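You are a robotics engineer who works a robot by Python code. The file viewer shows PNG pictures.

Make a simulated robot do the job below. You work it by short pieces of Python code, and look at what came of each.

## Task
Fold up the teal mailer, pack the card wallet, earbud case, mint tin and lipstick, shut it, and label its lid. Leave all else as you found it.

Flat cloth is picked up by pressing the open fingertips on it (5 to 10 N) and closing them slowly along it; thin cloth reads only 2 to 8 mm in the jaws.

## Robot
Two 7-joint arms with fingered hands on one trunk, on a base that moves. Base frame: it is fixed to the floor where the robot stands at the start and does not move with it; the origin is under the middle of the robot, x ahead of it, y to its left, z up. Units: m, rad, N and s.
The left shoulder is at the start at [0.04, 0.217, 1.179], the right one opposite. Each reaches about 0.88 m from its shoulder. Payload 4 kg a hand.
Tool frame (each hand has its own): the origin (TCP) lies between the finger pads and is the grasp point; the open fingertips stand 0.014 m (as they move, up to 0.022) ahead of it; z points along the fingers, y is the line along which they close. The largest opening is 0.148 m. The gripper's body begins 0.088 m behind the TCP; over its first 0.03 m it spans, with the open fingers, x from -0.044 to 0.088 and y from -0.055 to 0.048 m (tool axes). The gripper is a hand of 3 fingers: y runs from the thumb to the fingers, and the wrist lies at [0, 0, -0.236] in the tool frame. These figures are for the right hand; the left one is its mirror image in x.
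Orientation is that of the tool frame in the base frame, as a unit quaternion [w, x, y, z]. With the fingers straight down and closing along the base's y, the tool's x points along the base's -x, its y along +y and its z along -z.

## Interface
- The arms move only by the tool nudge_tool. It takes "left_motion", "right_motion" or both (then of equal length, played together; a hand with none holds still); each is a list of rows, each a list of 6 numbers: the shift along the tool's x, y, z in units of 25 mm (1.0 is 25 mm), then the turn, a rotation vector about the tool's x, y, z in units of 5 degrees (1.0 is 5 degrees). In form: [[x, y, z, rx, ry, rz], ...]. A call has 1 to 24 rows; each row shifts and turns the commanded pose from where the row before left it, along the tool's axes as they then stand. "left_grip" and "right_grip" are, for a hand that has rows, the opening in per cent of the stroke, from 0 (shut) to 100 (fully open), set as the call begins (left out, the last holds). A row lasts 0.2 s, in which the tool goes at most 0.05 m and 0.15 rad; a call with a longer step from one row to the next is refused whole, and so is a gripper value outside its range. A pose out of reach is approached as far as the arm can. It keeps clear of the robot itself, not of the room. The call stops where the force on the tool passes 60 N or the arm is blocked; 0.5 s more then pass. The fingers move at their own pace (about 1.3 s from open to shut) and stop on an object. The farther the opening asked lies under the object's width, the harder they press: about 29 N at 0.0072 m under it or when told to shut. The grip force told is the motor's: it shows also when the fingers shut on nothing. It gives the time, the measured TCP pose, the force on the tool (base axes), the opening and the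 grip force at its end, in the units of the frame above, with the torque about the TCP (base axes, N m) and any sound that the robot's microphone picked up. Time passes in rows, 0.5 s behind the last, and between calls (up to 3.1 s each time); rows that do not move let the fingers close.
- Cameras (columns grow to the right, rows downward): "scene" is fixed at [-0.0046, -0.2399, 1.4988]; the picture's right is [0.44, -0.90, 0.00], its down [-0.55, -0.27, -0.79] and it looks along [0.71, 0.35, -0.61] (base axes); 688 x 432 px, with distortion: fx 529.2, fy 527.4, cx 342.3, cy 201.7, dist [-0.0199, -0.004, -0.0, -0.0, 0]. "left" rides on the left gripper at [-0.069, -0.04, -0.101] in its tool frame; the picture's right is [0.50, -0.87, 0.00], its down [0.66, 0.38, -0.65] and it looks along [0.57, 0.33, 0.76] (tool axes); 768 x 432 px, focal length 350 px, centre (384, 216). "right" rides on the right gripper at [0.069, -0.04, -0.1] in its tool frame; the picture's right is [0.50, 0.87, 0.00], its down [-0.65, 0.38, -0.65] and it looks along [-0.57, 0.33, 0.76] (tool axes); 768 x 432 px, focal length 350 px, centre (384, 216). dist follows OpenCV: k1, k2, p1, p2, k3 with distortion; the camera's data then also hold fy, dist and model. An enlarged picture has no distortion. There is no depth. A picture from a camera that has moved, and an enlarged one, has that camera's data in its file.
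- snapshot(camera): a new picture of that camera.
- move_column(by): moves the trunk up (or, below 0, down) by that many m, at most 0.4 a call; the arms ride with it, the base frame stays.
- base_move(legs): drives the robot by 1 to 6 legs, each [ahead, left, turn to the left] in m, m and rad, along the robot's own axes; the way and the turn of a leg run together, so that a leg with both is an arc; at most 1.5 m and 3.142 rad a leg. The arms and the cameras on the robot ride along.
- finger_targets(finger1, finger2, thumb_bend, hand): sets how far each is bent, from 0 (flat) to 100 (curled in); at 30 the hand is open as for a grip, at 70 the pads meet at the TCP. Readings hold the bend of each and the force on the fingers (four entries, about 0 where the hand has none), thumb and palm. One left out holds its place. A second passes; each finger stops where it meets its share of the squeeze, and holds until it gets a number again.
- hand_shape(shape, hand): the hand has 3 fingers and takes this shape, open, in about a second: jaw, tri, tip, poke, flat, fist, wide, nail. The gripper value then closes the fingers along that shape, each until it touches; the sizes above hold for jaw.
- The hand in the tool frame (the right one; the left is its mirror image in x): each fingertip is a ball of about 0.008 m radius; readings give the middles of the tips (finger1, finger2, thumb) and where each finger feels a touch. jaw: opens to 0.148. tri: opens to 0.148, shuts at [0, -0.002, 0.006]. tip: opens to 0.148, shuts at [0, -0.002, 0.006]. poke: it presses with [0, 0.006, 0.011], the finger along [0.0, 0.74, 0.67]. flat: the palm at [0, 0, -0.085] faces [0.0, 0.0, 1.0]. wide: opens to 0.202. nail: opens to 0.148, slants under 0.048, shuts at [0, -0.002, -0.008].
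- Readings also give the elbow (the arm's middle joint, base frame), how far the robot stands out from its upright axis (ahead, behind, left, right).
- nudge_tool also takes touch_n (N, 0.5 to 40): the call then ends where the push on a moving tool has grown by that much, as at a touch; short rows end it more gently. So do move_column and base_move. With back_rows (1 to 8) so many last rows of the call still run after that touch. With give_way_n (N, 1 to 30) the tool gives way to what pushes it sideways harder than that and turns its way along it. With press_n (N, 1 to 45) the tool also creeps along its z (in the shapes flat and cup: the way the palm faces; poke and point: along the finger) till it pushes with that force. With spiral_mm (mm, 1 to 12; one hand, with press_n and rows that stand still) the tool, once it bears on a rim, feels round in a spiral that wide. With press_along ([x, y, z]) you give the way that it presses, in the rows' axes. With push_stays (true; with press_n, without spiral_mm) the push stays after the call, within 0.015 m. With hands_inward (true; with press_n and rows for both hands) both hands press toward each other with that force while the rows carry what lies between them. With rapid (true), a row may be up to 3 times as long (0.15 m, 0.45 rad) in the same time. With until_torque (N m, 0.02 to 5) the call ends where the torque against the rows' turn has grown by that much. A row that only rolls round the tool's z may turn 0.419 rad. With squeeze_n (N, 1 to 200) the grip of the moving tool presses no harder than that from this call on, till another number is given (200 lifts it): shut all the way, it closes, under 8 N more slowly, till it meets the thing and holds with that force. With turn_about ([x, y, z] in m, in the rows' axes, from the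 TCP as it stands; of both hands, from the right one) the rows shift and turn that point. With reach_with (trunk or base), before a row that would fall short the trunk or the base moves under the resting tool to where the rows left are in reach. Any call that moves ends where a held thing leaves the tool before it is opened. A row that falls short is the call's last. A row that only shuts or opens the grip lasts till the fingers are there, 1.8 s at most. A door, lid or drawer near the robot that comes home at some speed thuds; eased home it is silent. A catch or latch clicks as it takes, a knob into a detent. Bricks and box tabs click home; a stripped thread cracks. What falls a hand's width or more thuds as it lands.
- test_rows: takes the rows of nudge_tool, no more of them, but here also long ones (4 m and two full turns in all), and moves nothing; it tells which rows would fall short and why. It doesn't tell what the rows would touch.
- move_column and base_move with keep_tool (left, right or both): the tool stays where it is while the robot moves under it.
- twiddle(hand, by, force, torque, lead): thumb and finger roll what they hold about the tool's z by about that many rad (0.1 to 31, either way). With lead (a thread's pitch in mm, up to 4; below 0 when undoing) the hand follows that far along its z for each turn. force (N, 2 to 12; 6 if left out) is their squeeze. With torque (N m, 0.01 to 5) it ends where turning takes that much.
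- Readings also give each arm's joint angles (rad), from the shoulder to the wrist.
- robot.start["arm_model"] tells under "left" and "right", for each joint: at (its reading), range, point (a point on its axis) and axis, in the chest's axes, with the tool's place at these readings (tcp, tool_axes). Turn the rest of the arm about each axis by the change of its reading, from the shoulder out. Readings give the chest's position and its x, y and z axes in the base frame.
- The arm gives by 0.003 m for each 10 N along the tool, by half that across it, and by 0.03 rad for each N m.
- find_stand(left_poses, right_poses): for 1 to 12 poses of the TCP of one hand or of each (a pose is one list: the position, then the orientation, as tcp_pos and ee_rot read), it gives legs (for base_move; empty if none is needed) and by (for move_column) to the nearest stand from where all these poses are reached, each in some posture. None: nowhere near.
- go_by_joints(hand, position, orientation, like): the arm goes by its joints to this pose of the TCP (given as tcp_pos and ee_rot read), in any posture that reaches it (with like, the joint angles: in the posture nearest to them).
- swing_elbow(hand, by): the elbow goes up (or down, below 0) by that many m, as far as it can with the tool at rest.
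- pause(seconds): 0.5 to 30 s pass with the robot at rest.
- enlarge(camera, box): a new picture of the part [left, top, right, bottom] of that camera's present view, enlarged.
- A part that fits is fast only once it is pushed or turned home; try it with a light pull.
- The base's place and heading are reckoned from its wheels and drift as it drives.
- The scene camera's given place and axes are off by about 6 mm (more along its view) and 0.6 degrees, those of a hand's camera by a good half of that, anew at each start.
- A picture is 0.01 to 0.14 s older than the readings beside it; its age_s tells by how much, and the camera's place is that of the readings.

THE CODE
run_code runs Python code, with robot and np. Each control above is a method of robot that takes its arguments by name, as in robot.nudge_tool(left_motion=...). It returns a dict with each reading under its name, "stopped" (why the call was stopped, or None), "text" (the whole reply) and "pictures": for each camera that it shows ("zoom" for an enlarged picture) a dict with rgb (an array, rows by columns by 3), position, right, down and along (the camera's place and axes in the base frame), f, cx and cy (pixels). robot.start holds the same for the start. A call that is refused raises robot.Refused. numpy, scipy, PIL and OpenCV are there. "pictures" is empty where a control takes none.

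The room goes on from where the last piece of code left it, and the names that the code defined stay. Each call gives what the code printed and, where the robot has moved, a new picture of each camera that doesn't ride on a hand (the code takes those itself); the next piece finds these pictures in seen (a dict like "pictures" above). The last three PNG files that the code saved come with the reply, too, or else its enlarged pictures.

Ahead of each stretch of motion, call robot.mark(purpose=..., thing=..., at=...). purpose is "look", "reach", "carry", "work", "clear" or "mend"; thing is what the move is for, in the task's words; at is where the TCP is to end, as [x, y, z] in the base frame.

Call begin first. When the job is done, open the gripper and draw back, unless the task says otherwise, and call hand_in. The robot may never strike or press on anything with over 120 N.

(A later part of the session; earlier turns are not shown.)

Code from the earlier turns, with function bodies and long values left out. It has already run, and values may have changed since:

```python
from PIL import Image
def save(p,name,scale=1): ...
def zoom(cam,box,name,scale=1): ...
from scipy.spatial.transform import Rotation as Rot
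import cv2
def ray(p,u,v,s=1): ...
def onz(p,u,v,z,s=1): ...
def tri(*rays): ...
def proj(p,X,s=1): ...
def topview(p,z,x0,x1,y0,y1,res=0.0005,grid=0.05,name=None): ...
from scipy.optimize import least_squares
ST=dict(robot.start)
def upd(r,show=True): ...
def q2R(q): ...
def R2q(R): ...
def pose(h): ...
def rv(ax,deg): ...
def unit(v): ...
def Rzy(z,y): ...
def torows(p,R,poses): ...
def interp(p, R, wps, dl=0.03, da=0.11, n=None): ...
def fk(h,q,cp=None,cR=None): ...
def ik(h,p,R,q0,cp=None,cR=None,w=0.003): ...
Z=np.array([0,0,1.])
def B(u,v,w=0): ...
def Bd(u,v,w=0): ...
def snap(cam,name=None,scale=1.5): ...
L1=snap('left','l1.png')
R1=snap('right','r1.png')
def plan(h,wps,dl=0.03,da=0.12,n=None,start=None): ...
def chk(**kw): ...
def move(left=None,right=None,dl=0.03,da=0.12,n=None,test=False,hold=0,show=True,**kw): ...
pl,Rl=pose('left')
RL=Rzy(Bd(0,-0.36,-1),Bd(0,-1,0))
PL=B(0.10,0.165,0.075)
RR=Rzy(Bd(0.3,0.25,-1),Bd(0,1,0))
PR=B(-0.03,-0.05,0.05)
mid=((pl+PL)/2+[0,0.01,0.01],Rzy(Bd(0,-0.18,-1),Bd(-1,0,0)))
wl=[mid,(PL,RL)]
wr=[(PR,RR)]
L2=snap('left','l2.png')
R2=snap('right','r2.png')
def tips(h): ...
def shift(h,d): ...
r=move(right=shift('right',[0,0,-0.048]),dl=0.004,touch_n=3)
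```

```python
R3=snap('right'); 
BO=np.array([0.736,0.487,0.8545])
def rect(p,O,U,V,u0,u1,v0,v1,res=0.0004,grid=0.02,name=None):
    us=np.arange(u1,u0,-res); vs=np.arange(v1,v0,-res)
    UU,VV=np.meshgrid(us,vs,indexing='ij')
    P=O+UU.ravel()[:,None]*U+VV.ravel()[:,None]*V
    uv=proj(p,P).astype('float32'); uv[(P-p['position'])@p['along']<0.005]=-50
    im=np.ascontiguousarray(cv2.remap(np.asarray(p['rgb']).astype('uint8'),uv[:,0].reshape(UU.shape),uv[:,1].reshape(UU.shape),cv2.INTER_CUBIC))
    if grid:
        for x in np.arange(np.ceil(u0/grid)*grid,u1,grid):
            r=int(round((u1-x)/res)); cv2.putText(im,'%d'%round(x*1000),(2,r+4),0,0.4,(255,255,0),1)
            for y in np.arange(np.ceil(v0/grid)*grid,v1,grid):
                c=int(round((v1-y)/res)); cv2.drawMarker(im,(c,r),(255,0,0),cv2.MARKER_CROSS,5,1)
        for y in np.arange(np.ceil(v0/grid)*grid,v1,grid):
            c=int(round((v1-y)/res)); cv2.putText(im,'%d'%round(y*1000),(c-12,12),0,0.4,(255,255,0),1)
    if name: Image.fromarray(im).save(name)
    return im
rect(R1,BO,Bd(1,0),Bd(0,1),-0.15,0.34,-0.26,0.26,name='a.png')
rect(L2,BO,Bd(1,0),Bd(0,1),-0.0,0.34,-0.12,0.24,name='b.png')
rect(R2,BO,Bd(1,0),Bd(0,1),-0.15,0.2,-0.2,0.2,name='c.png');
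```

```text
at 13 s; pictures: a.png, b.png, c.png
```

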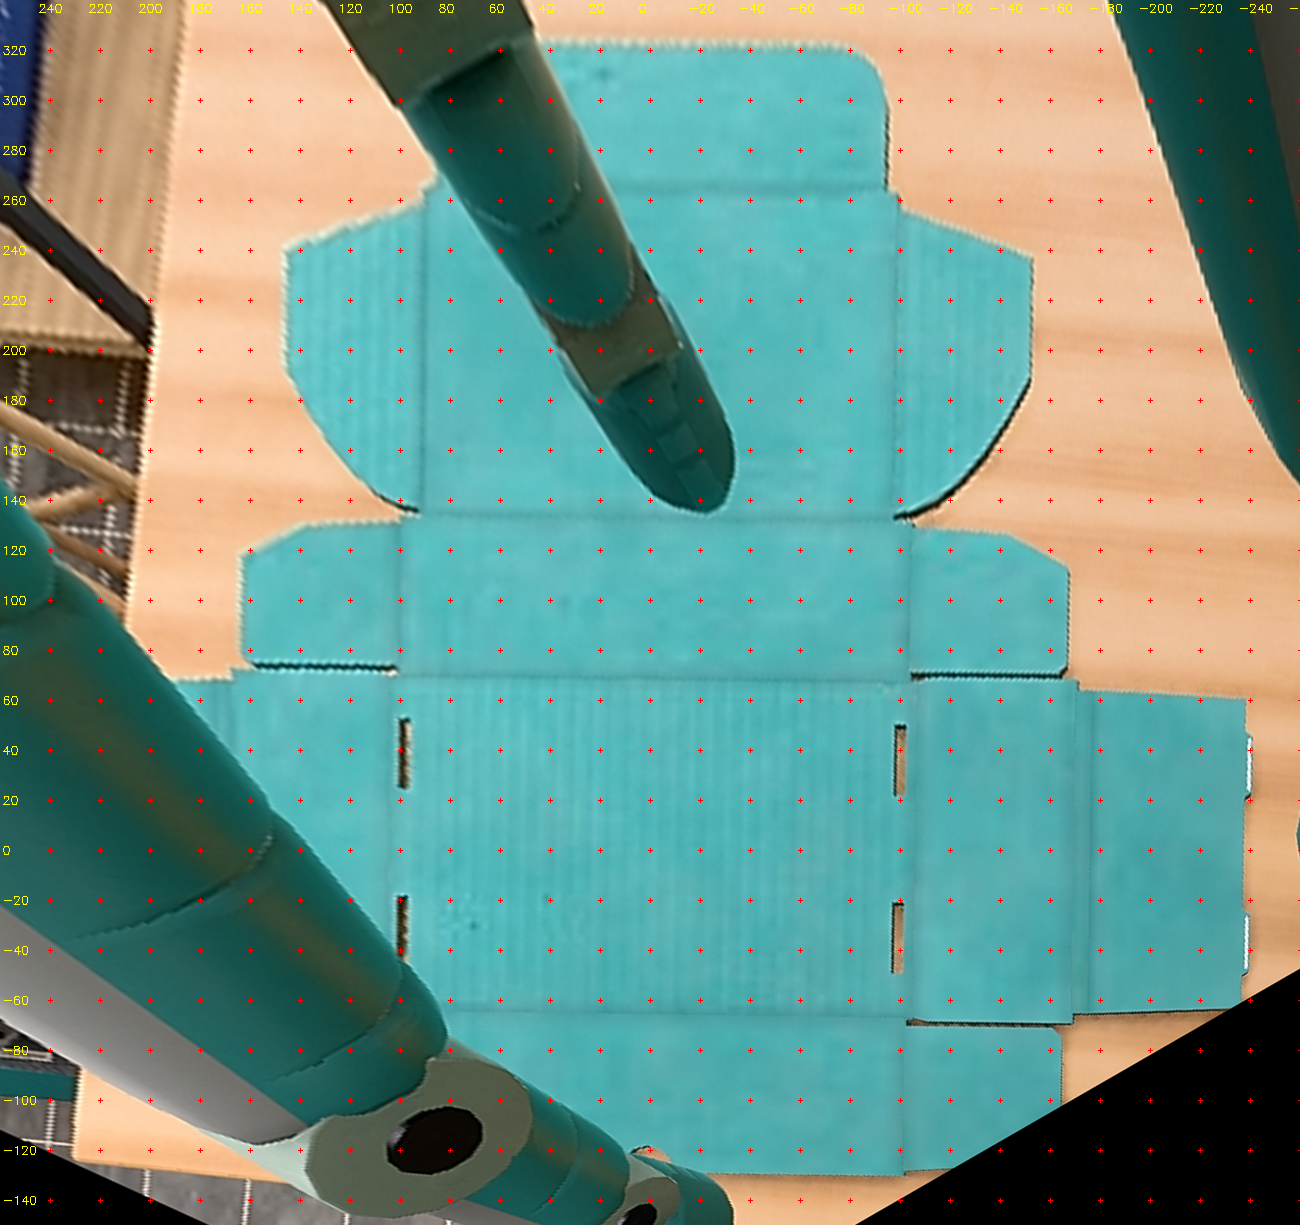

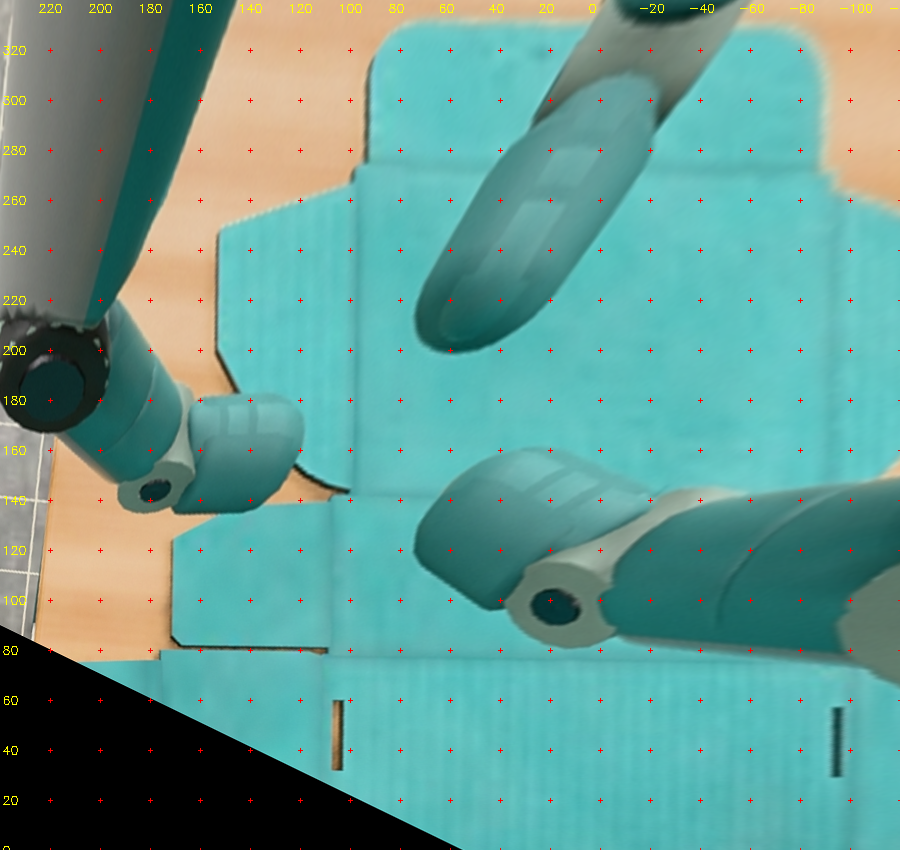

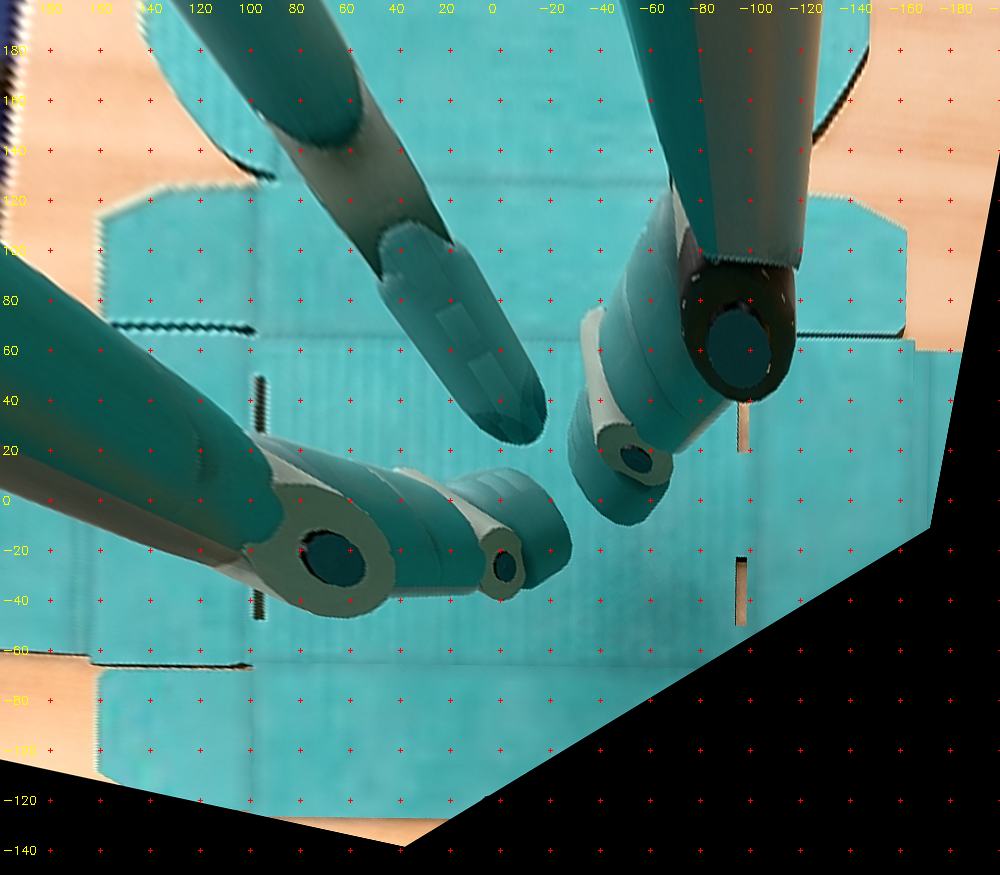

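```python
from scipy.ndimage import map_coordinates
def half_panels():
    P={}
    P['floor']=[(-67.5,-104.5),(67.5,-104.5),(67.5,104.5),(-67.5,104.5)]
    return P
# outline of the left half (v>0), mm, interior to the right-hand side given by sign
half=[(-130,12),(-130,101),(-129,101),(-127,141),(-114,165),(-74,165),(-70.5,162),None,(-68.5,164),(-68.5,169),(-65,169),(-62,236.5),(-48,236.5),None,(-22,236.5),(22,236.5),None,(48,236.5),(62,236.5),(65,169),(68.5,169),None,
 (70.5,162),(74,165),(114,165),(127,141),(129,101),None,(150,121),(170,138),None,(190,149),(238,149),(256,97),None,(265,90.5),(300,90.5),None,(321,70),(321,0)]
segs=[]
for sg in(1,-1):
    for a,b in zip(half[:-1],half[1:]):
        if a is None or b is None: continue
        a=np.array([a[0],a[1]*sg],float);b=np.array([b[0],b[1]*sg],float); L=np.linalg.norm(b-a)
        if L<12 or (abs(a[0]-150)<1): continue
        t=(b-a)/L; n=np.array([-t[1],t[0]])*sg
        segs.append((a/1000,b/1000,n))
SL=[np.array([su*0.0355,sv*0.0993]) for su in(1,-1) for sv in(1,-1)]
# camera mount model
NOM={'left':(np.array([-0.069,-0.04,-0.101]),),'right':(np.array([0.069,-0.04,-0.1]),)}
CAL={'left':np.zeros(6),'right':np.zeros(6),'scene':np.zeros(6)}
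def corr(p,c):
    Rc=np.stack([p['right'],p['down'],p['along']],1)
    R2_=Rc@Rot.from_rotvec(c[3:]).as_matrix(); q=dict(p)
    q['position']=np.array(p['position'])+Rc@c[:3]; q['right'],q['down'],q['along']=R2_.T; return q
def bl3(x,uv):
    uv=np.atleast_2d(uv)*x[3]; c,s=np.cos(x[2]),np.sin(x[2])
    return np.stack([x[0]+c*uv[:,0]-s*uv[:,1],x[1]+s*uv[:,0]+c*uv[:,1],np.full(len(uv),0.8545)],1)
def edges(p,pc,x,rng):
    im=np.asarray(p['rgb']).astype(float); T=im[...,1]-im[...,0]; G=im[...,1]; out=[]
    for a,b,n in segs:
        L=np.linalg.norm(b-a)
        for s in np.arange(0.004,L-0.003,0.005):
            m=a+(b-a)*s/L
            if (bl3(x,m)[0]-pc['position'])@pc['along']<0.03: continue
            u0,u1,u2=proj(pc,bl3(x,np.array([m,m+(b-a)/L*0.001,m+n*0.001])))
            t=unit(u1-u0); nn=np.array([-t[1],t[0]]); nn*=np.sign(nn@(u2-u0))
            k=max(4,rng*abs(nn@(u2-u0))); ds=np.arange(-k-2,k+3,0.25); U=u0+ds[:,None]*nn
            if U.min()<2 or U[:,0].max()>im.shape[1]-3 or U[:,1].max()>im.shape[0]-3: continue
            tt=map_coordinates(T,[U[:,1],U[:,0]],order=1); gg=map_coordinates(G,[U[:,1],U[:,0]],order=1)
            ti=tt[:6].mean()
            if ti<60 or gg[:6].mean()<120 or tt[-4:].mean()>10: continue
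            j=np.argmax(tt<ti*0.42)
            if j<6 or tt[:j-5].min()<0.7*ti or gg[:j-5].min()<0.75*gg[:6].mean(): continue
            out.append((m,(b-a)/L,u0+ds[j]*nn-0.12*nn))
    return out
pics=[('right',R1),('right',R2),('right',R3),('left',L1),('left',L2)]
xb=np.array([0.737,0.487,np.radians(-5.9),1.0]); CAL['left']=np.zeros(6)
xl=xb.copy(); xl[:2]+=Bd(0.007,0.006)[:2]
def resid(pc,x,E):
    if not E: return np.zeros(0)
    m=np.array([e[0] for e in E]);t=np.array([e[1] for e in E]);u=np.array([e[2] for e in E])
    a=proj(pc,bl3(x,m));b=proj(pc,bl3(x,m+0.001*t));d=b-a;d/=np.linalg.norm(d,axis=1)[:,None]
    return (u-a)[:,0]*d[:,1]-(u-a)[:,1]*d[:,0]
for it,rng in enumerate([6,4,3]):
    Es=[edges(p,corr(p,CAL[h]),xl if(h=='left' and it==0) else xb,rng) for h,p in pics]
    def f(z):
        c={'right':z[4:10],'left':z[10:16]}
        return np.concatenate([resid(corr(p,c[h]),z[:4],E)/1.5 for (h,p),E in zip(pics,Es)]+[z[4:7]/0.003,z[7:10]/0.006,z[10:13]/0.003,z[13:16]/0.006])
    s=least_squares(f,np.r_[xb,CAL['right'],CAL['left']],loss='soft_l1',x_scale=0.01)
    xb=s.x[:4];CAL['right']=s.x[4:10];CAL['left']=s.x[10:16]
    print([len(E) for E in Es],xb,np.degrees(xb[2]),CAL['right'],CAL['left'],[round(float(np.median(abs(resid(corr(p,CAL[h]),xb,E)))),2) for (h,p),E in zip(pics,Es) if E])
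```

```text
[158, 99, 78, 17, 88] [ 0.7441  0.4886 -0.1066  1.024 ] -6.10911105287584 [-0.0033  0.0053 -0.003  -0.0005  0.0006 -0.0008] [-0.0014  0.0017 -0.0029 -0.0019  0.0054 -0.0034] [0.18, 0.22, 0.34, 1.06, 0.11]
[160, 112, 95, 18, 91] [ 0.7444  0.4884 -0.1052  1.023 ] -6.027269640683309 [-0.004   0.0055 -0.0024 -0.0005  0.002  -0.0018] [-0.0018  0.0019 -0.0029 -0.0015  0.0068 -0.0043] [0.18, 0.25, 0.43, 0.84, 0.11]
[160, 114, 97, 17, 92] [ 0.7443  0.4884 -0.1052  1.0232] -6.025527552876092 [-0.0041  0.0055 -0.0025 -0.0005  0.0021 -0.0018] [-0.0017  0.0018 -0.003  -0.0016  0.0068 -0.0043] [0.14, 0.3, 0.37, 0.9, 0.11]
at 13 s; pictures: none, as the robot has not moved
```

```python
def drawtips(h,p,s=1.5,cal=True,im=None):
    pc=corr(p,CAL[h]) if cal else p
    if im is None: im=np.array(Image.fromarray(np.asarray(p['rgb']).astype('uint8')).resize((int(p['rgb'].shape[1]*s),int(p['rgb'].shape[0]*s)),Image.LANCZOS))
    for T in tips(h):
        d=unit(T-pc['position']); e1=unit(np.cross(d,Z)); e2=np.cross(d,e1)
        c=proj(pc,np.array([T+0.008*(np.cos(a)*e1+np.sin(a)*e2) for a in np.linspace(0,6.28,30)]),s)
        cv2.polylines(im,[np.round(c*16).astype('int32')],True,(255,0,0) if cal else (255,255,0),1,cv2.LINE_AA,4)
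    return im
for h in('left','right'):
    z=robot.enlarge(camera=h,box=[250,110,520,330])['pictures']['zoom']
    im=drawtips(h,z,1.3); im=drawtips(h,z,1.3,False,im); Image.fromarray(im).save(h+'_tips.png')
```

```text
at 13 s; pictures: left_tips.png, right_tips.png
```

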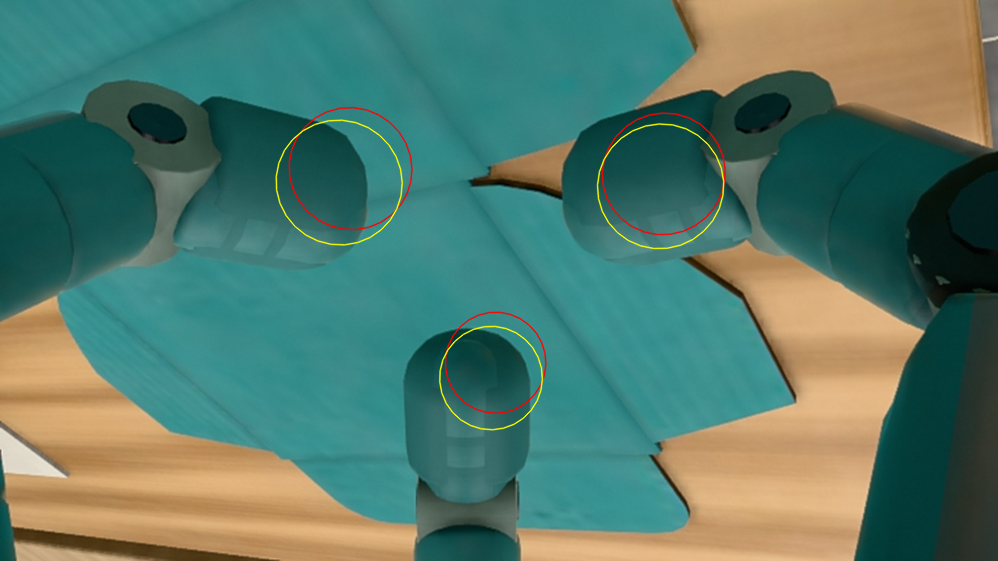

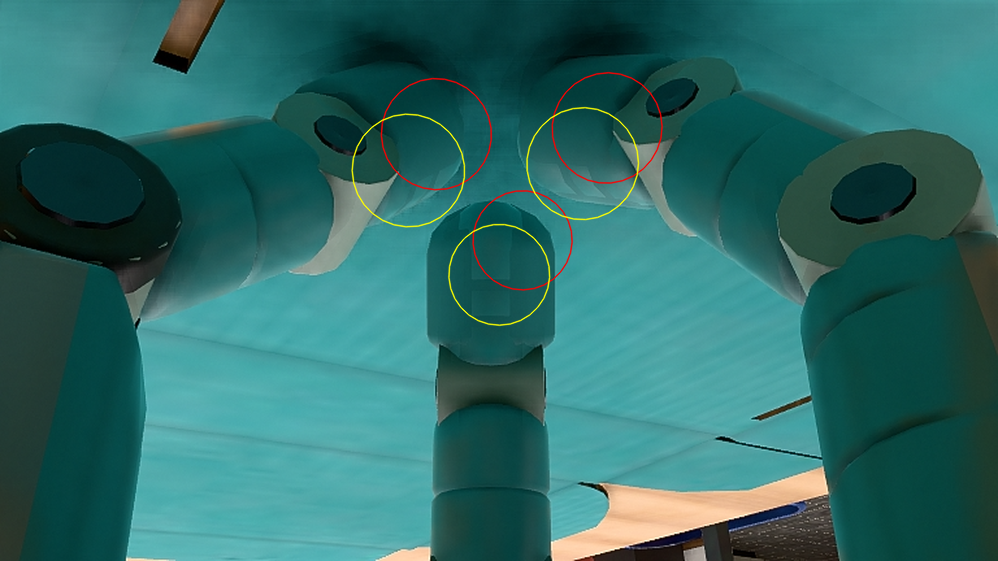

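```python
def toolcam(h,p,pR):
    P,R=pR; q={k:v for k,v in p.items() if k!='rgb'}
    q['position']=R.T@(np.array(p['position'])-P)
    for k in('right','down','along'): q[k]=R.T@np.array(p[k])
    return q
ZT={h:robot.enlarge(camera=h,box=[250,110,520,330])['pictures']['zoom'] for h in('left','right')}
TC={h:toolcam(h,snap(h),pose(h)) for h in('left','right')}
TZ={h:toolcam(h,ZT[h],pose(h)) for h in('left','right')}
print(TC)
def fpt(ang,r,z,w):
    a=np.radians(ang); return np.array([r*np.cos(a)-w*np.sin(a),r*np.sin(a)+w*np.cos(a),z])
# right hand: image-left = thumb(-90, cap toward +x => w>0), image-right = finger1 (30, w<0); left hand mirrored
obs={'right':dict(D=[(181,115),(955,115)],M=[(150,247),(994,247)],mid=[573,572]),'left':dict(D=[(918,154),(185,154)],M=[(934,286),(146,288)],mid=[562,558])}
tz={'left':(465,467,328),'right':(491.5,491,202)}
def handres(h,c,g):
    pc=corr(TC[h],c); m=np.array([1,1,1.]) if h=='right' else np.array([-1,1,1.]); out=[]
    for k,(r_,z_,w_) in(('D',g[:3]),('M',g[3:6])):
        P=np.array([fpt(-90,r_,z_,w_),fpt(30,r_,z_,-w_)])*m
        out+=list(((proj(pc,P,1.5)-np.array(obs[h][k]))/1.5).ravel())
    P=np.array([fpt(150,0.082,0.004,0),fpt(150,0.06,-0.055,0)])*m
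    out+=list((proj(pc,P,1.5)[:,0]-obs[h]['mid'])/1.5)
    pz=corr(TZ[h],c); T=np.array(ST[h+'_fingertips']); u=proj(pz,T,1.3)
    far=np.argmax((T-pz['position'])@pz['along']); near=[i for i in range(3) if i!=far]
    top=proj(pz,T[far]-0.0085*pz['down'],1.3)[0,1]
    out+=[(u[near,0].mean()-tz[h][0])/4,(u[far,0]-tz[h][1])/4,(top-tz[h][2])/5]
    return np.array(out)
g0=np.array([0.08,-0.012,0.009,0.07,-0.04,0.01])
for it,rng in enumerate([4,3]):
    Es=[edges(p,corr(p,CAL[h]),xb,rng) for h,p in pics] if it else Es
    def f(z):
        c={'right':z[4:10],'left':z[10:16]}
        return np.concatenate([resid(corr(p,c[h]),z[:4],E)/2.5 for (h,p),E in zip(pics,Es)]+[z[4:7]/0.003,z[7:10]/0.006,z[10:13]/0.003,z[13:16]/0.006,handres('left',c['left'],z[16:]),handres('right',c['right'],z[16:]),[(z[18]-0.009)/0.001,(z[21]-0.0105)/0.001]])
    s=least_squares(f,np.r_[xb,CAL['right'],CAL['left'],g0],loss='soft_l1',x_scale=0.01)
    xb=s.x[:4];CAL['right']=s.x[4:10];CAL['left']=s.x[10:16];g0=s.x[16:]
    print(xb,np.degrees(xb[2]),CAL['right'],CAL['left'],g0,[round(float(np.median(abs(resid(corr(p,CAL[h]),xb,E)))),2) for (h,p),E in zip(pics,Es) if E])
for h in CAL:
    if h!='scene': print(h,handres(h,CAL[h],g0).round(1))
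```

```text
{'left': {'position': array([-0.0682, -0.0399, -0.1025]), 'right': array([ 0.4991, -0.8666, -0.0005]), 'down': array([ 0.6547,  0.3774, -0.655 ]), 'along': array([0.5678, 0.3266, 0.7556]), 'f': 349.7, 'cx': 384.0, 'cy': 216.0, 'age_s': 0.043}, 'right': {'position': array([ 0.0685, -0.0399, -0.1006]), 'right': array([0.5026, 0.8645, 0.    ]), 'down': array([-0.6535,  0.3798, -0.6547]), 'along': array([-0.566 ,  0.3291,  0.7558]), 'f': 349.7, 'cx': 384.0, 'cy': 216.0, 'age_s': 0.032}}
[ 0.7441  0.4933 -0.1084  1.0215] -6.2098412706027215 [ 0.0008  0.0057 -0.0003 -0.0023 -0.0001  0.0003] [ 0.0043 -0.0006 -0.0035 -0.0051 -0.0036 -0.0008] [ 0.0757 -0.0202  0.0089  0.064  -0.0515  0.0106] [0.46, 0.39, 0.51, 0.88, 0.32]
[ 0.7439  0.4936 -0.1086  1.0242] -6.224267580287245 [ 0.0008  0.0056 -0.001  -0.0024  0.0006  0.0005] [ 0.0041 -0.0007 -0.0043 -0.0061 -0.0008 -0.0004] [ 0.0763 -0.0201  0.0089  0.0646 -0.0515  0.0106] [0.41, 0.34, 0.49, 0.44, 0.25]
left [-1.3 -0.1 -1.4 -0.6  0.5  1.4  1.  -0.4  1.1 -0.   1.2 -0.2 -1.6]
right [ 2.6 -0.2  2.   1.2 -1.7 -0.9 -0.8  0.3  0.2  0.2 -0.6  0.6 -3.6]
at 13 s; pictures: 036_zoom.png, 037_zoom.png
```

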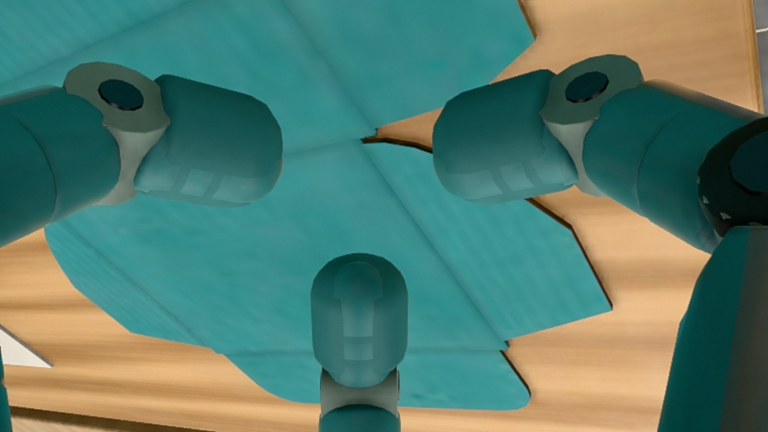

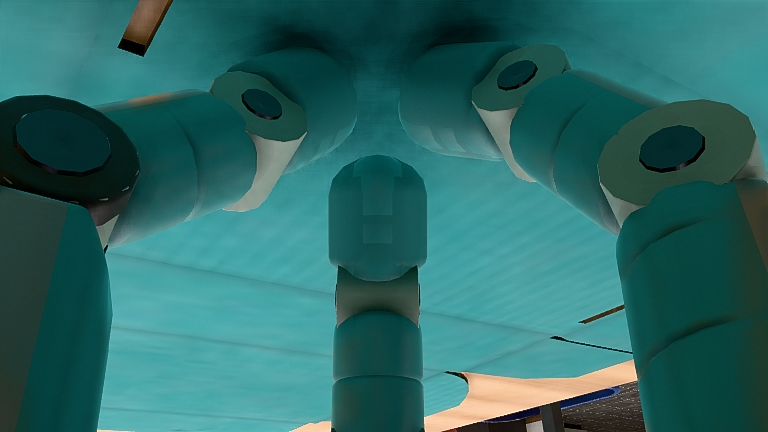

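```python
def joint(h,px,w):
    pc=corr(TC[h],CAL[h]); m=np.array([1,1,1.]) if h=='right' else np.array([-1,1,1.])
    f=lambda x:(proj(pc,np.array([fpt(-90,x[0],x[1],w),fpt(30,x[0],x[1],-w)])*m,1.5)-np.array(px)).ravel()
    s=least_squares(f,[0.05,-0.03]); return s.x,s.fun.round(1)
print('nail D',joint('left',[(733,231),(376,237)],0.0089),'M',joint('left',[(882,287),(200,290)],0.0106))
print('jaw D',joint('right',[(483,243),(680,222)],0.0089),'M',joint('right',[(332,272),(797,277)],0.0106))
BO=np.array([xb[0],xb[1],0.8545]); BR_=rv(Z,np.degrees(xb[2])); SC=1.022e-3
# panels: name, parent, hinge point, hinge axis (positive angle folds up), polygon (mm, flat)
PAN={}
def addp(n,par,hp,ax,poly): PAN[n]=(par,np.array([hp[0]*SC,hp[1]*SC,-0.0015]),np.array(list(ax)+[0.]),np.array([[a*SC,b*SC,0] for a,b in poly]))
addp('floor',None,(0,0),(1,0),[(-67.5,-104.5),(67.5,-104.5),(67.5,104.5),(-67.5,104.5)])
addp('front','floor',(-67.5,0),(0,1),[(-67.5,-101),(-130,-101),(-130,-12),(-121,-7),(-121,7),(-130,12),(-130,101),(-67.5,101)])
addp('back','floor',(67.5,0),(0,-1),[(67.5,-101),(132,-101),(132,101),(67.5,101)])
addp('lid','back',(132,0),(0,-1),[(132,-95),(264,-95),(264,95),(132,95)])
addp('tuck','lid',(264,0),(0,-1),[(264,-90.5),(302,-90.5),(315,-85),(321,-72),(321,72),(315,85),(302,90.5),(264,90.5)])
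for sg,k in((1,'L'),(-1,'R')):
    m=lambda P:[(a,b*sg) for a,b in P]
    addp('ef'+k,'front',(0,101*sg),(sg,0),m([(-70.5,101),(-70.5,162),(-74,165),(-114,165),(-127,141),(-129,101)]))
    addp('eb'+k,'back',(0,101*sg),(sg,0),m([(70.5,101),(70.5,162),(74,165),(114,165),(127,141),(129,101)]))
    addp('d'+k,'lid',(0,95*sg),(sg,0),m([(134,95),(140,110),(150,121),(170,138),(189,149),(238,149),(257,95)]))
    addp('o'+k,'floor',(0,104.5*sg),(sg,0),m([(-68.5,104.5),(-68.5,169),(68.5,169),(68.5,104.5)]))
    addp('s'+k,'o'+k,(0,169*sg),(sg,0),m([(-65,169),(-65,175),(65,175),(65,169)]))
    addp('i'+k,'s'+k,(0,175*sg),(sg,0),m([(-65,175),(-62,236.5),(-48,236.5),(-46,239.5),(-24,239.5),(-22,236.5),(22,236.5),(24,239.5),(46,239.5),(48,236.5),(62,236.5),(65,175)]))
ANG={}
def pT(n,A):
    par,hp,ax,_=PAN[n]
    if par is None: return BR_,BO
    R,t=pT(par,A); Ri=rv(ax,A.get(n,0)); return R@Ri,R@(hp-Ri@hp)+t
def pp(n,u,v,w=0,A=None):
    R,t=pT(n,ANG if A is None else {**ANG,**A}); return R@np.array([u,v,w])+t
def polys(A=None):
    A=ANG if A is None else {**ANG,**A}
    return {n:PAN[n][3]@pT(n,A)[0].T+pT(n,A)[1] for n in PAN}
def cam(h,box=None):
    p=snap(h) if box is None else robot.enlarge(camera=h,box=box)['pictures']['zoom']
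    return corr(p,CAL[h])
def big(p,s): return np.array(Image.fromarray(np.asarray(p['rgb']).astype('uint8')).resize((int(round(p['rgb'].shape[1]*s)),int(round(p['rgb'].shape[0]*s))),Image.LANCZOS))
def over(p,name,A=None,s=1.5,flip=False,only=None,pts=None):
    im=big(p,s)
    for n,P in polys(A).items():
        if only is not None and n not in only: continue
        for a,b in zip(P,np.roll(P,-1,0)):
            Q=a+(b-a)*np.linspace(0,1,12)[:,None]; Q=Q[(Q-p['position'])@p['along']>0.02]
            if len(Q)>1: cv2.polylines(im,[np.round(np.clip(proj(p,Q,s),-5000,5000)*16).astype('int32')],False,(255,40,40),1,cv2.LINE_AA,4)
    if pts is not None:
        for u in proj(p,np.array(pts),s): cv2.drawMarker(im,(int(u[0]),int(u[1])),(255,255,0),cv2.MARKER_CROSS,10,1)
    if flip: im=im[::-1,::-1]
    Image.fromarray(np.ascontiguousarray(im)).save(name)
def toB(P): return (np.array(P)-BO)@BR_
over(cam('left'),'a.png',flip=True); over(cam('right'),'b.png',flip=True)
print(toB(tips('left')),toB(tips('right')))
```

```text
nail D (array([ 0.0441, -0.0194]), array([-2.1,  3.1, -2. , -3.3])) M (array([ 0.0597, -0.0485]), array([ 2.1,  1.9,  2. , -1.7]))
jaw D (array([ 0.0275, -0.0152]), array([ -8.9, -10.8,  -9. ,  10.7])) M (array([ 0.0447, -0.0434]), array([ 6.8,  2.1,  6.9, -2. ]))
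[[0.0684 0.1491 0.0848]
 [0.11   0.1478 0.0853]
 [0.0891 0.1828 0.073 ]] [[-0.0489 -0.0501  0.0081]
 [-0.0261 -0.0497  0.0154]
 [-0.0353 -0.071   0.0083]]
at 13 s; pictures: a.png, b.png
```

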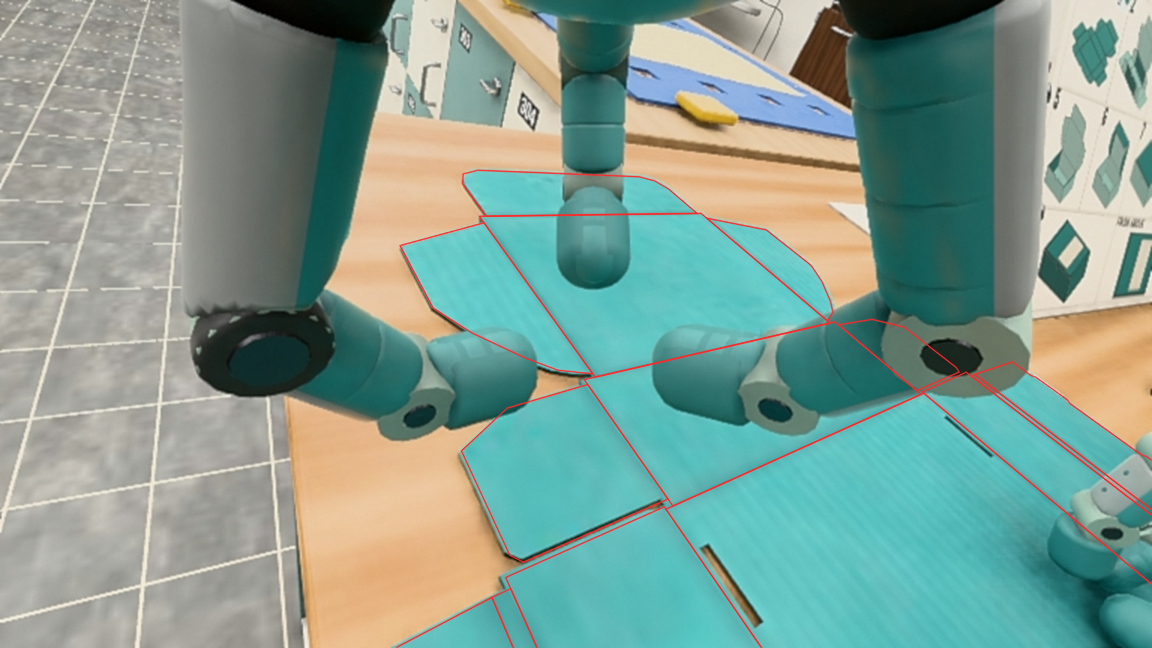

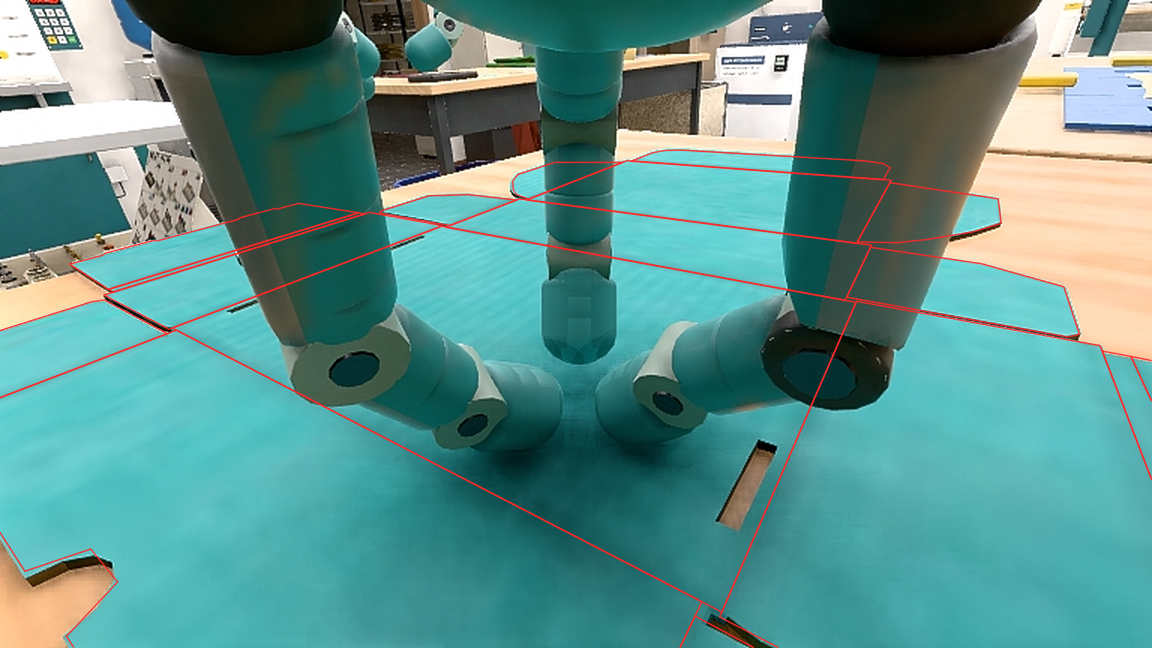

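```python
def tdir(h,d): return [float(x) for x in pose(h)[1].T@unit(d)]
def L(x): return [float(a) for a in x]
def mark(purpose,thing,at): robot.mark(purpose=purpose,thing=thing,at=L(at))
mark('work','teal mailer',pose('right')[0])
r=upd(robot.nudge_tool(right_motion=[[0]*6]*3,press_n=14,press_along=tdir('right',-Z),push_stays=True))
TH=np.array([0,-0.0246,-0.0083])
Rs=Rzy(Bd(0,-np.tan(np.radians(15)),-1),Bd(0,-1,0))
p1=B(0.096,0.192,0.018)-Rs@TH
mark('reach','teal mailer',p1-[0,0,0.012])
r=move(left=[(p1,Rs)],dl=0.02,show=False)
r=move(left=shift('left',[0,0,-0.018]),dl=0.002,touch_n=2)
print(toB(tips('left')))
save(cam('left',[234,60,634,290]),'a.png',1.4)
```

```text
t 14.1 stopped: None
  left [0.8481 0.6391 0.9296] F [0.0, 0.8, -0.2] T [-0.01, 0.03, -0.02] gap 0.032 gf 0.1 ff [0.0, 0.1, 0.0, 0.0, 0.0, 0.0]
  right [0.6984 0.4389 0.8715] F [-1.7, -5.1, 15.6] T [-0.19, 0.01, 0.01] gap 0.0116 gf 0.0 ff [2.6, 0.0, 0.1, 0.0, 12.6, 0.0]
  | right joints allow a turn about the tool's z of: [0.698, -6.283]
t 18.8 stopped: stopped in row 9 (left hand): the force on the tool changed by as much as was asked; the commanded pose now lies on the row's line, as far along as the tool got
  left [0.858  0.6492 0.8577] F [-0.2, 0.2, 0.6] T [-0.01, 0.0, -0.02] gap 0.032 gf 0.1 ff [0.0, 0.0, 0.1, 0.0, 0.7, 0.0]
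  right [0.6991 0.4402 0.8719] F [-2.2, -1.1, 13.2] T [-0.17, 0.05, -0.02] gap 0.0118 gf 0.0 ff [0.1, 0.0, 0.1, 0.0, 12.5, 0.0]
  | left joints allow a turn about the tool's z of: [4.712, -1.571]
  | stopped in row 9 (left hand): the force on the tool changed by as much as was asked; the commanded pose now lies on the row's line, as far along as the tool got
[[0.0761 0.1587 0.014 ]
 [0.1177 0.157  0.0145]
 [0.0968 0.1919 0.0047]]
at 19 s; pictures: scene, a.png
```

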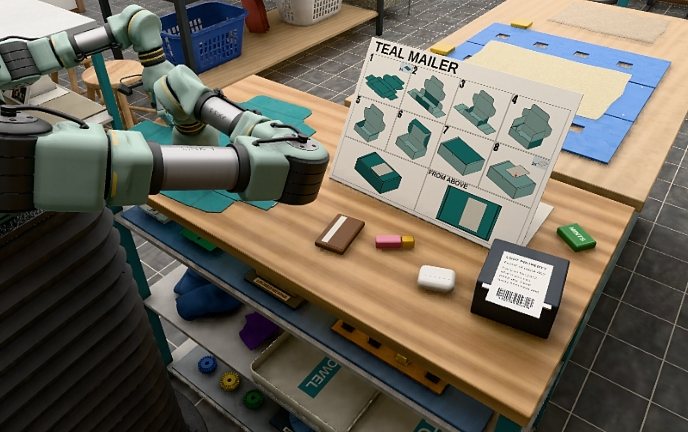

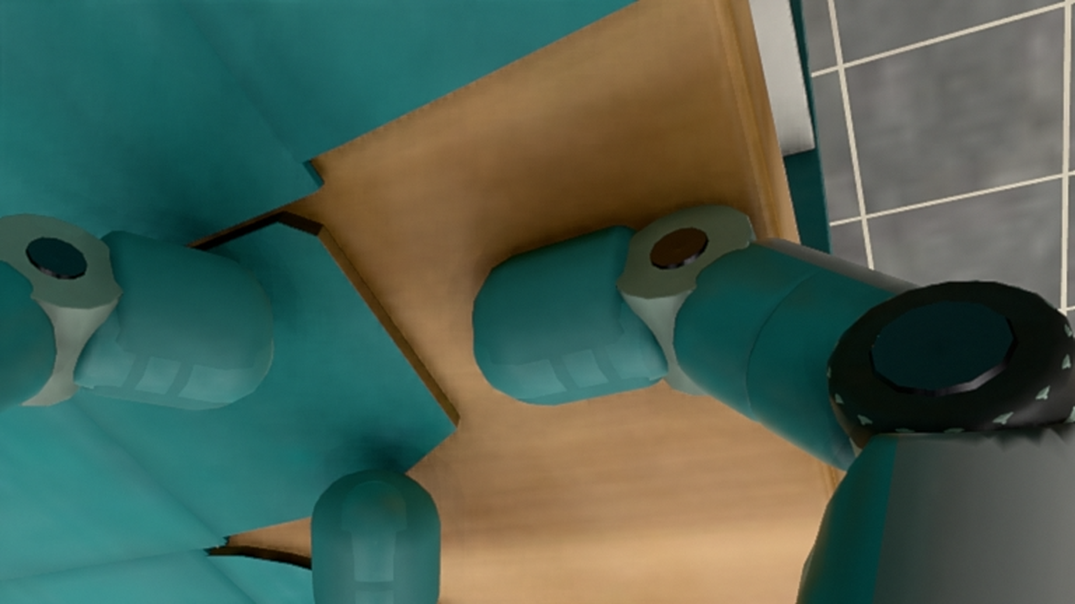

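```python
mark('work','teal mailer',pose('left')[0]+Bd(0,-0.026,0))
r=move(left=shift('left',Bd(0,-0.026,-0.0003)),dl=0.002,touch_n=5)
print(toB(tips('left')))
save(cam('left',[234,60,634,290]),'a.png',1.4)
save(cam('right',[430,200,700,350]),'b.png',1.4)
```

```text
t 21.9 stopped: stopped in row 13 (left hand): the force on the tool changed by as much as was asked; the commanded pose now lies on the row's line, as far along as the tool got
  left [0.8578 0.6319 0.8578] F [1.8, 4.5, 0.8] T [0.02, -0.02, -0.05] gap 0.0327 gf 0.0 ff [0.0, 0.1, 0.0, 0.0, 5.0, 0.0]
  right [0.6982 0.44   0.8709] F [-2.1, -4.2, 15.8] T [-0.23, 0.04, -0.04] gap 0.0102 gf 0.0 ff [0.1, 0.1, 0.0, 0.0, 16.1, 0.0]
  | left joints allow a turn about the tool's z of: [4.712, -1.571]
  | stopped in row 13 (left hand): the force on the tool changed by as much as was asked; the commanded pose now lies on the row's line, as far along as the tool got
[[0.0777 0.1414 0.014 ]
 [0.1193 0.1398 0.0145]
 [0.0986 0.1763 0.003 ]]
at 22 s; pictures: scene, a.png, b.png
```

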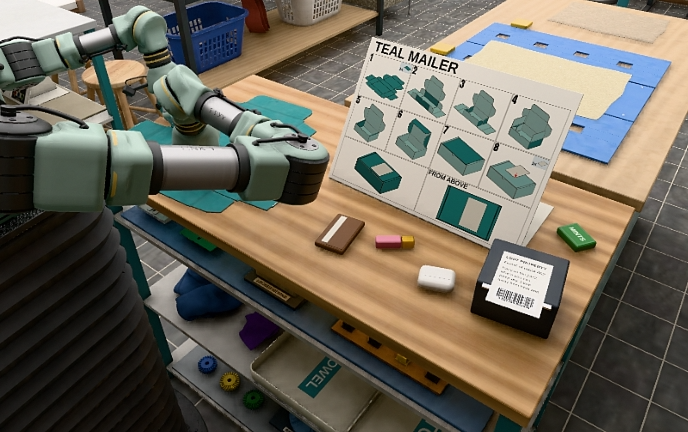

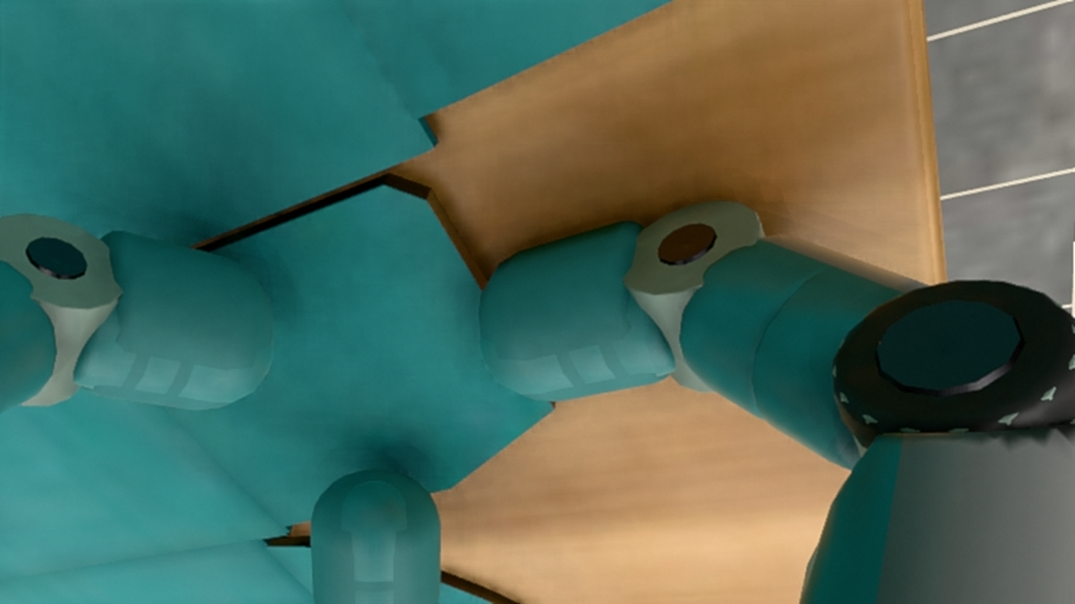

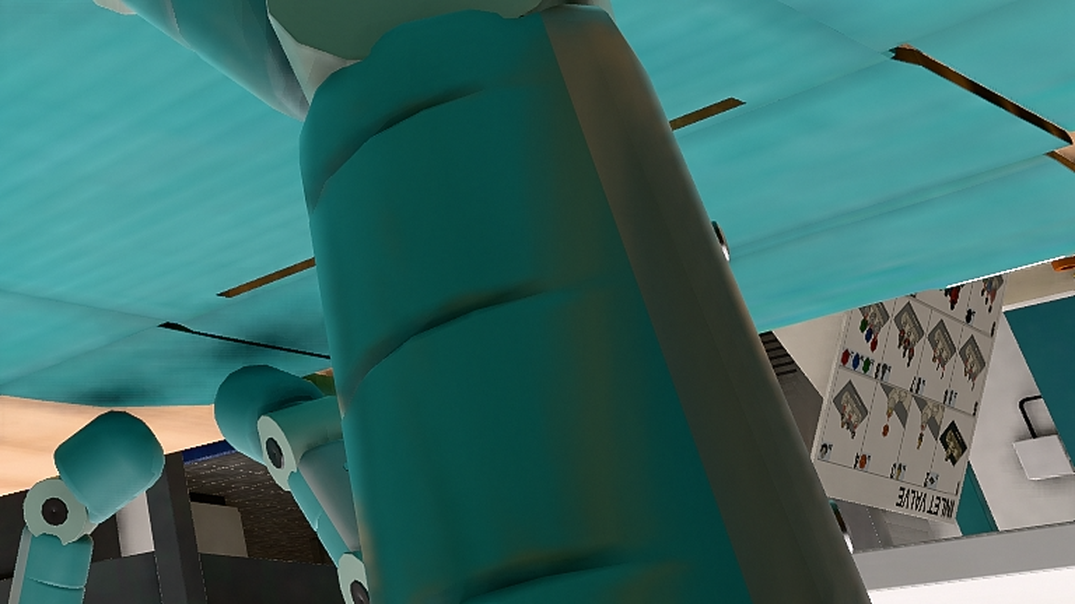

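```python
p0,R0_=pose('left'); Re=0.0654
wps=[(p0+Bd(0,-Re*(1-np.cos(a))-0.0012,Re*np.sin(a)),R0_) for a in np.radians([1,5,10,15,20])]
mark('work','teal mailer',wps[-1][0])
r=move(left=wps,dl=0.004)
print(toB(tips('left')))
save(cam('left',[234,40,634,270]),'a.png',1.4)
over(cam('right'),'b.png',flip=True)
```

```text
t 23.8 stopped: None
  left [0.8575 0.6283 0.8794] F [3.0, 5.4, 1.9] T [0.07, -0.06, -0.03] gap 0.0324 gf 0.0 ff [0.1, 0.0, 0.0, 0.0, 5.6, 0.1]
  right [0.7001 0.4404 0.8713] F [-1.5, -3.9, 13.1] T [-0.19, 0.01, 0.01] gap 0.0126 gf 0.0 ff [0.1, 0.0, 0.0, 0.0, 13.5, 0.1]
  | left joints allow a turn about the tool's z of: [4.712, -1.571]
[[0.0778 0.1378 0.0356]
 [0.1194 0.1362 0.0361]
 [0.0987 0.1707 0.0285]]
at 24 s; pictures: scene, a.png, b.png
```

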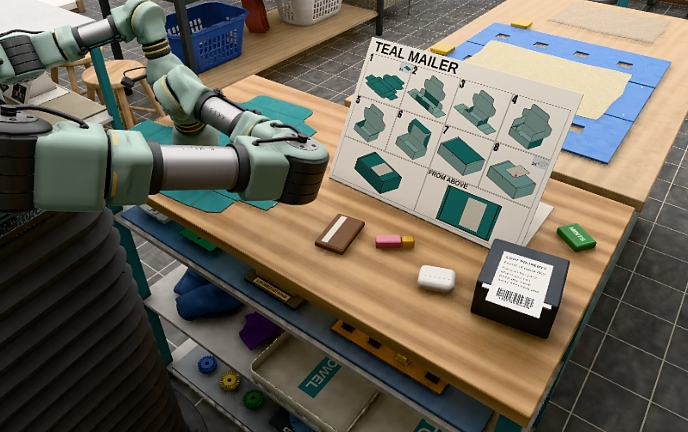

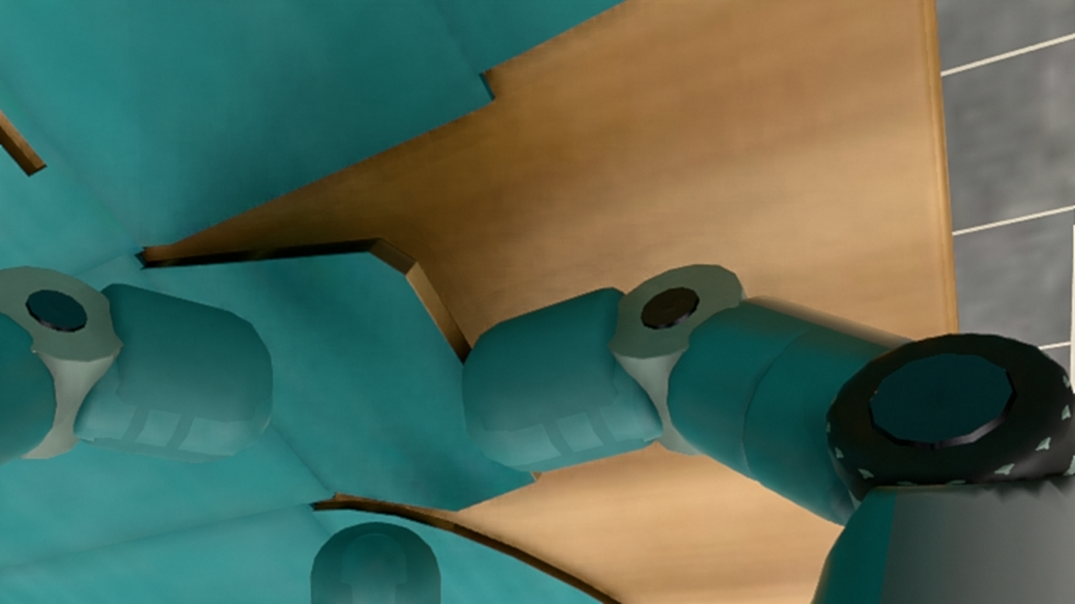

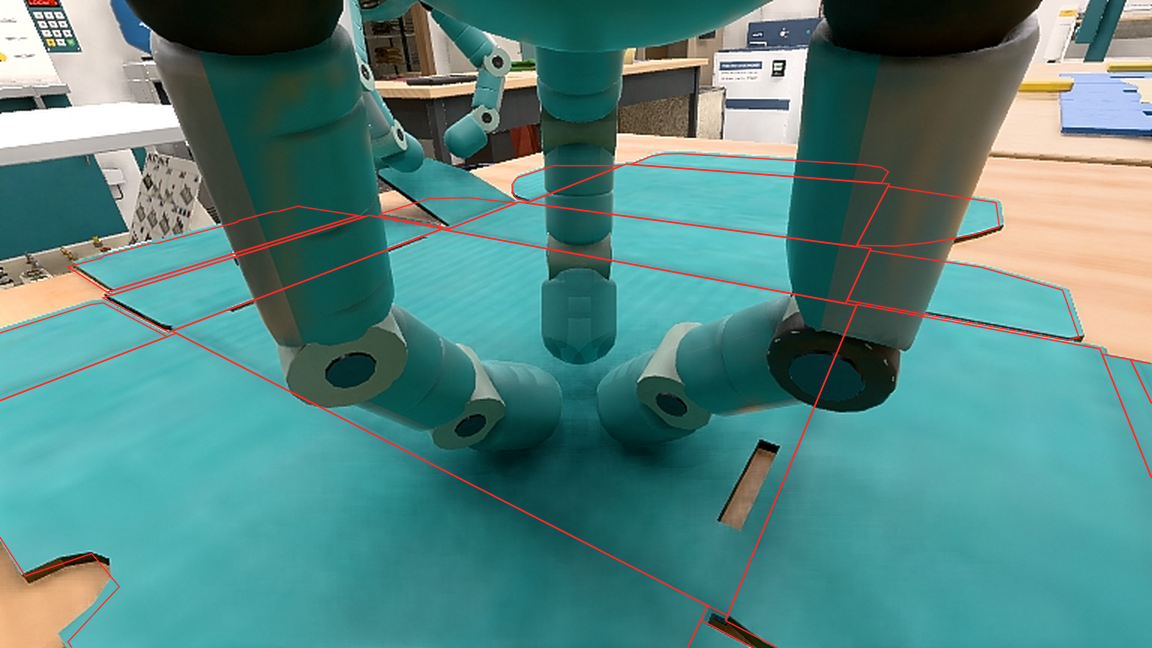

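```python
p0,R0_=pose('left'); a0=np.radians(22)
wps=[(p0+Bd(0,Re*(np.cos(a)-np.cos(a0))-0.0005,Re*(np.sin(a)-np.sin(a0))),R0_) for a in np.radians([30,38,46,55])]
wps.append((wps[-1][0]+Bd(0,0.008,0.002),R0_))
mark('work','teal mailer',wps[-1][0])
r=move(left=wps,dl=0.005)
print(toB(tips('left')))
cl=cam('left'); cr=cam('right')
over(cl,'a.png',{'ebL':30},flip=True);over(cr,'b.png',{'ebL':30},flip=True)
```

```text
t 26.4 stopped: None
  left [0.8554 0.6095 0.9084] F [0.8, 0.1, -0.6] T [0.0, 0.01, 0.04] gap 0.0318 gf 0.0 ff [0.0, 0.1, 0.0, 0.0, 0.1, 0.0]
  right [0.6989 0.4394 0.8703] F [-2.7, -2.8, 13.9] T [-0.2, 0.05, -0.06] gap 0.0116 gf 0.1 ff [0.0, 0.1, 0.0, 0.0, 13.3, 0.0]
  | left joints allow a turn about the tool's z of: [4.712, -1.571]
[[0.0778 0.1189 0.0647]
 [0.1194 0.1174 0.0652]
 [0.0983 0.1525 0.0555]]
at 26 s; pictures: scene, a.png, b.png
```

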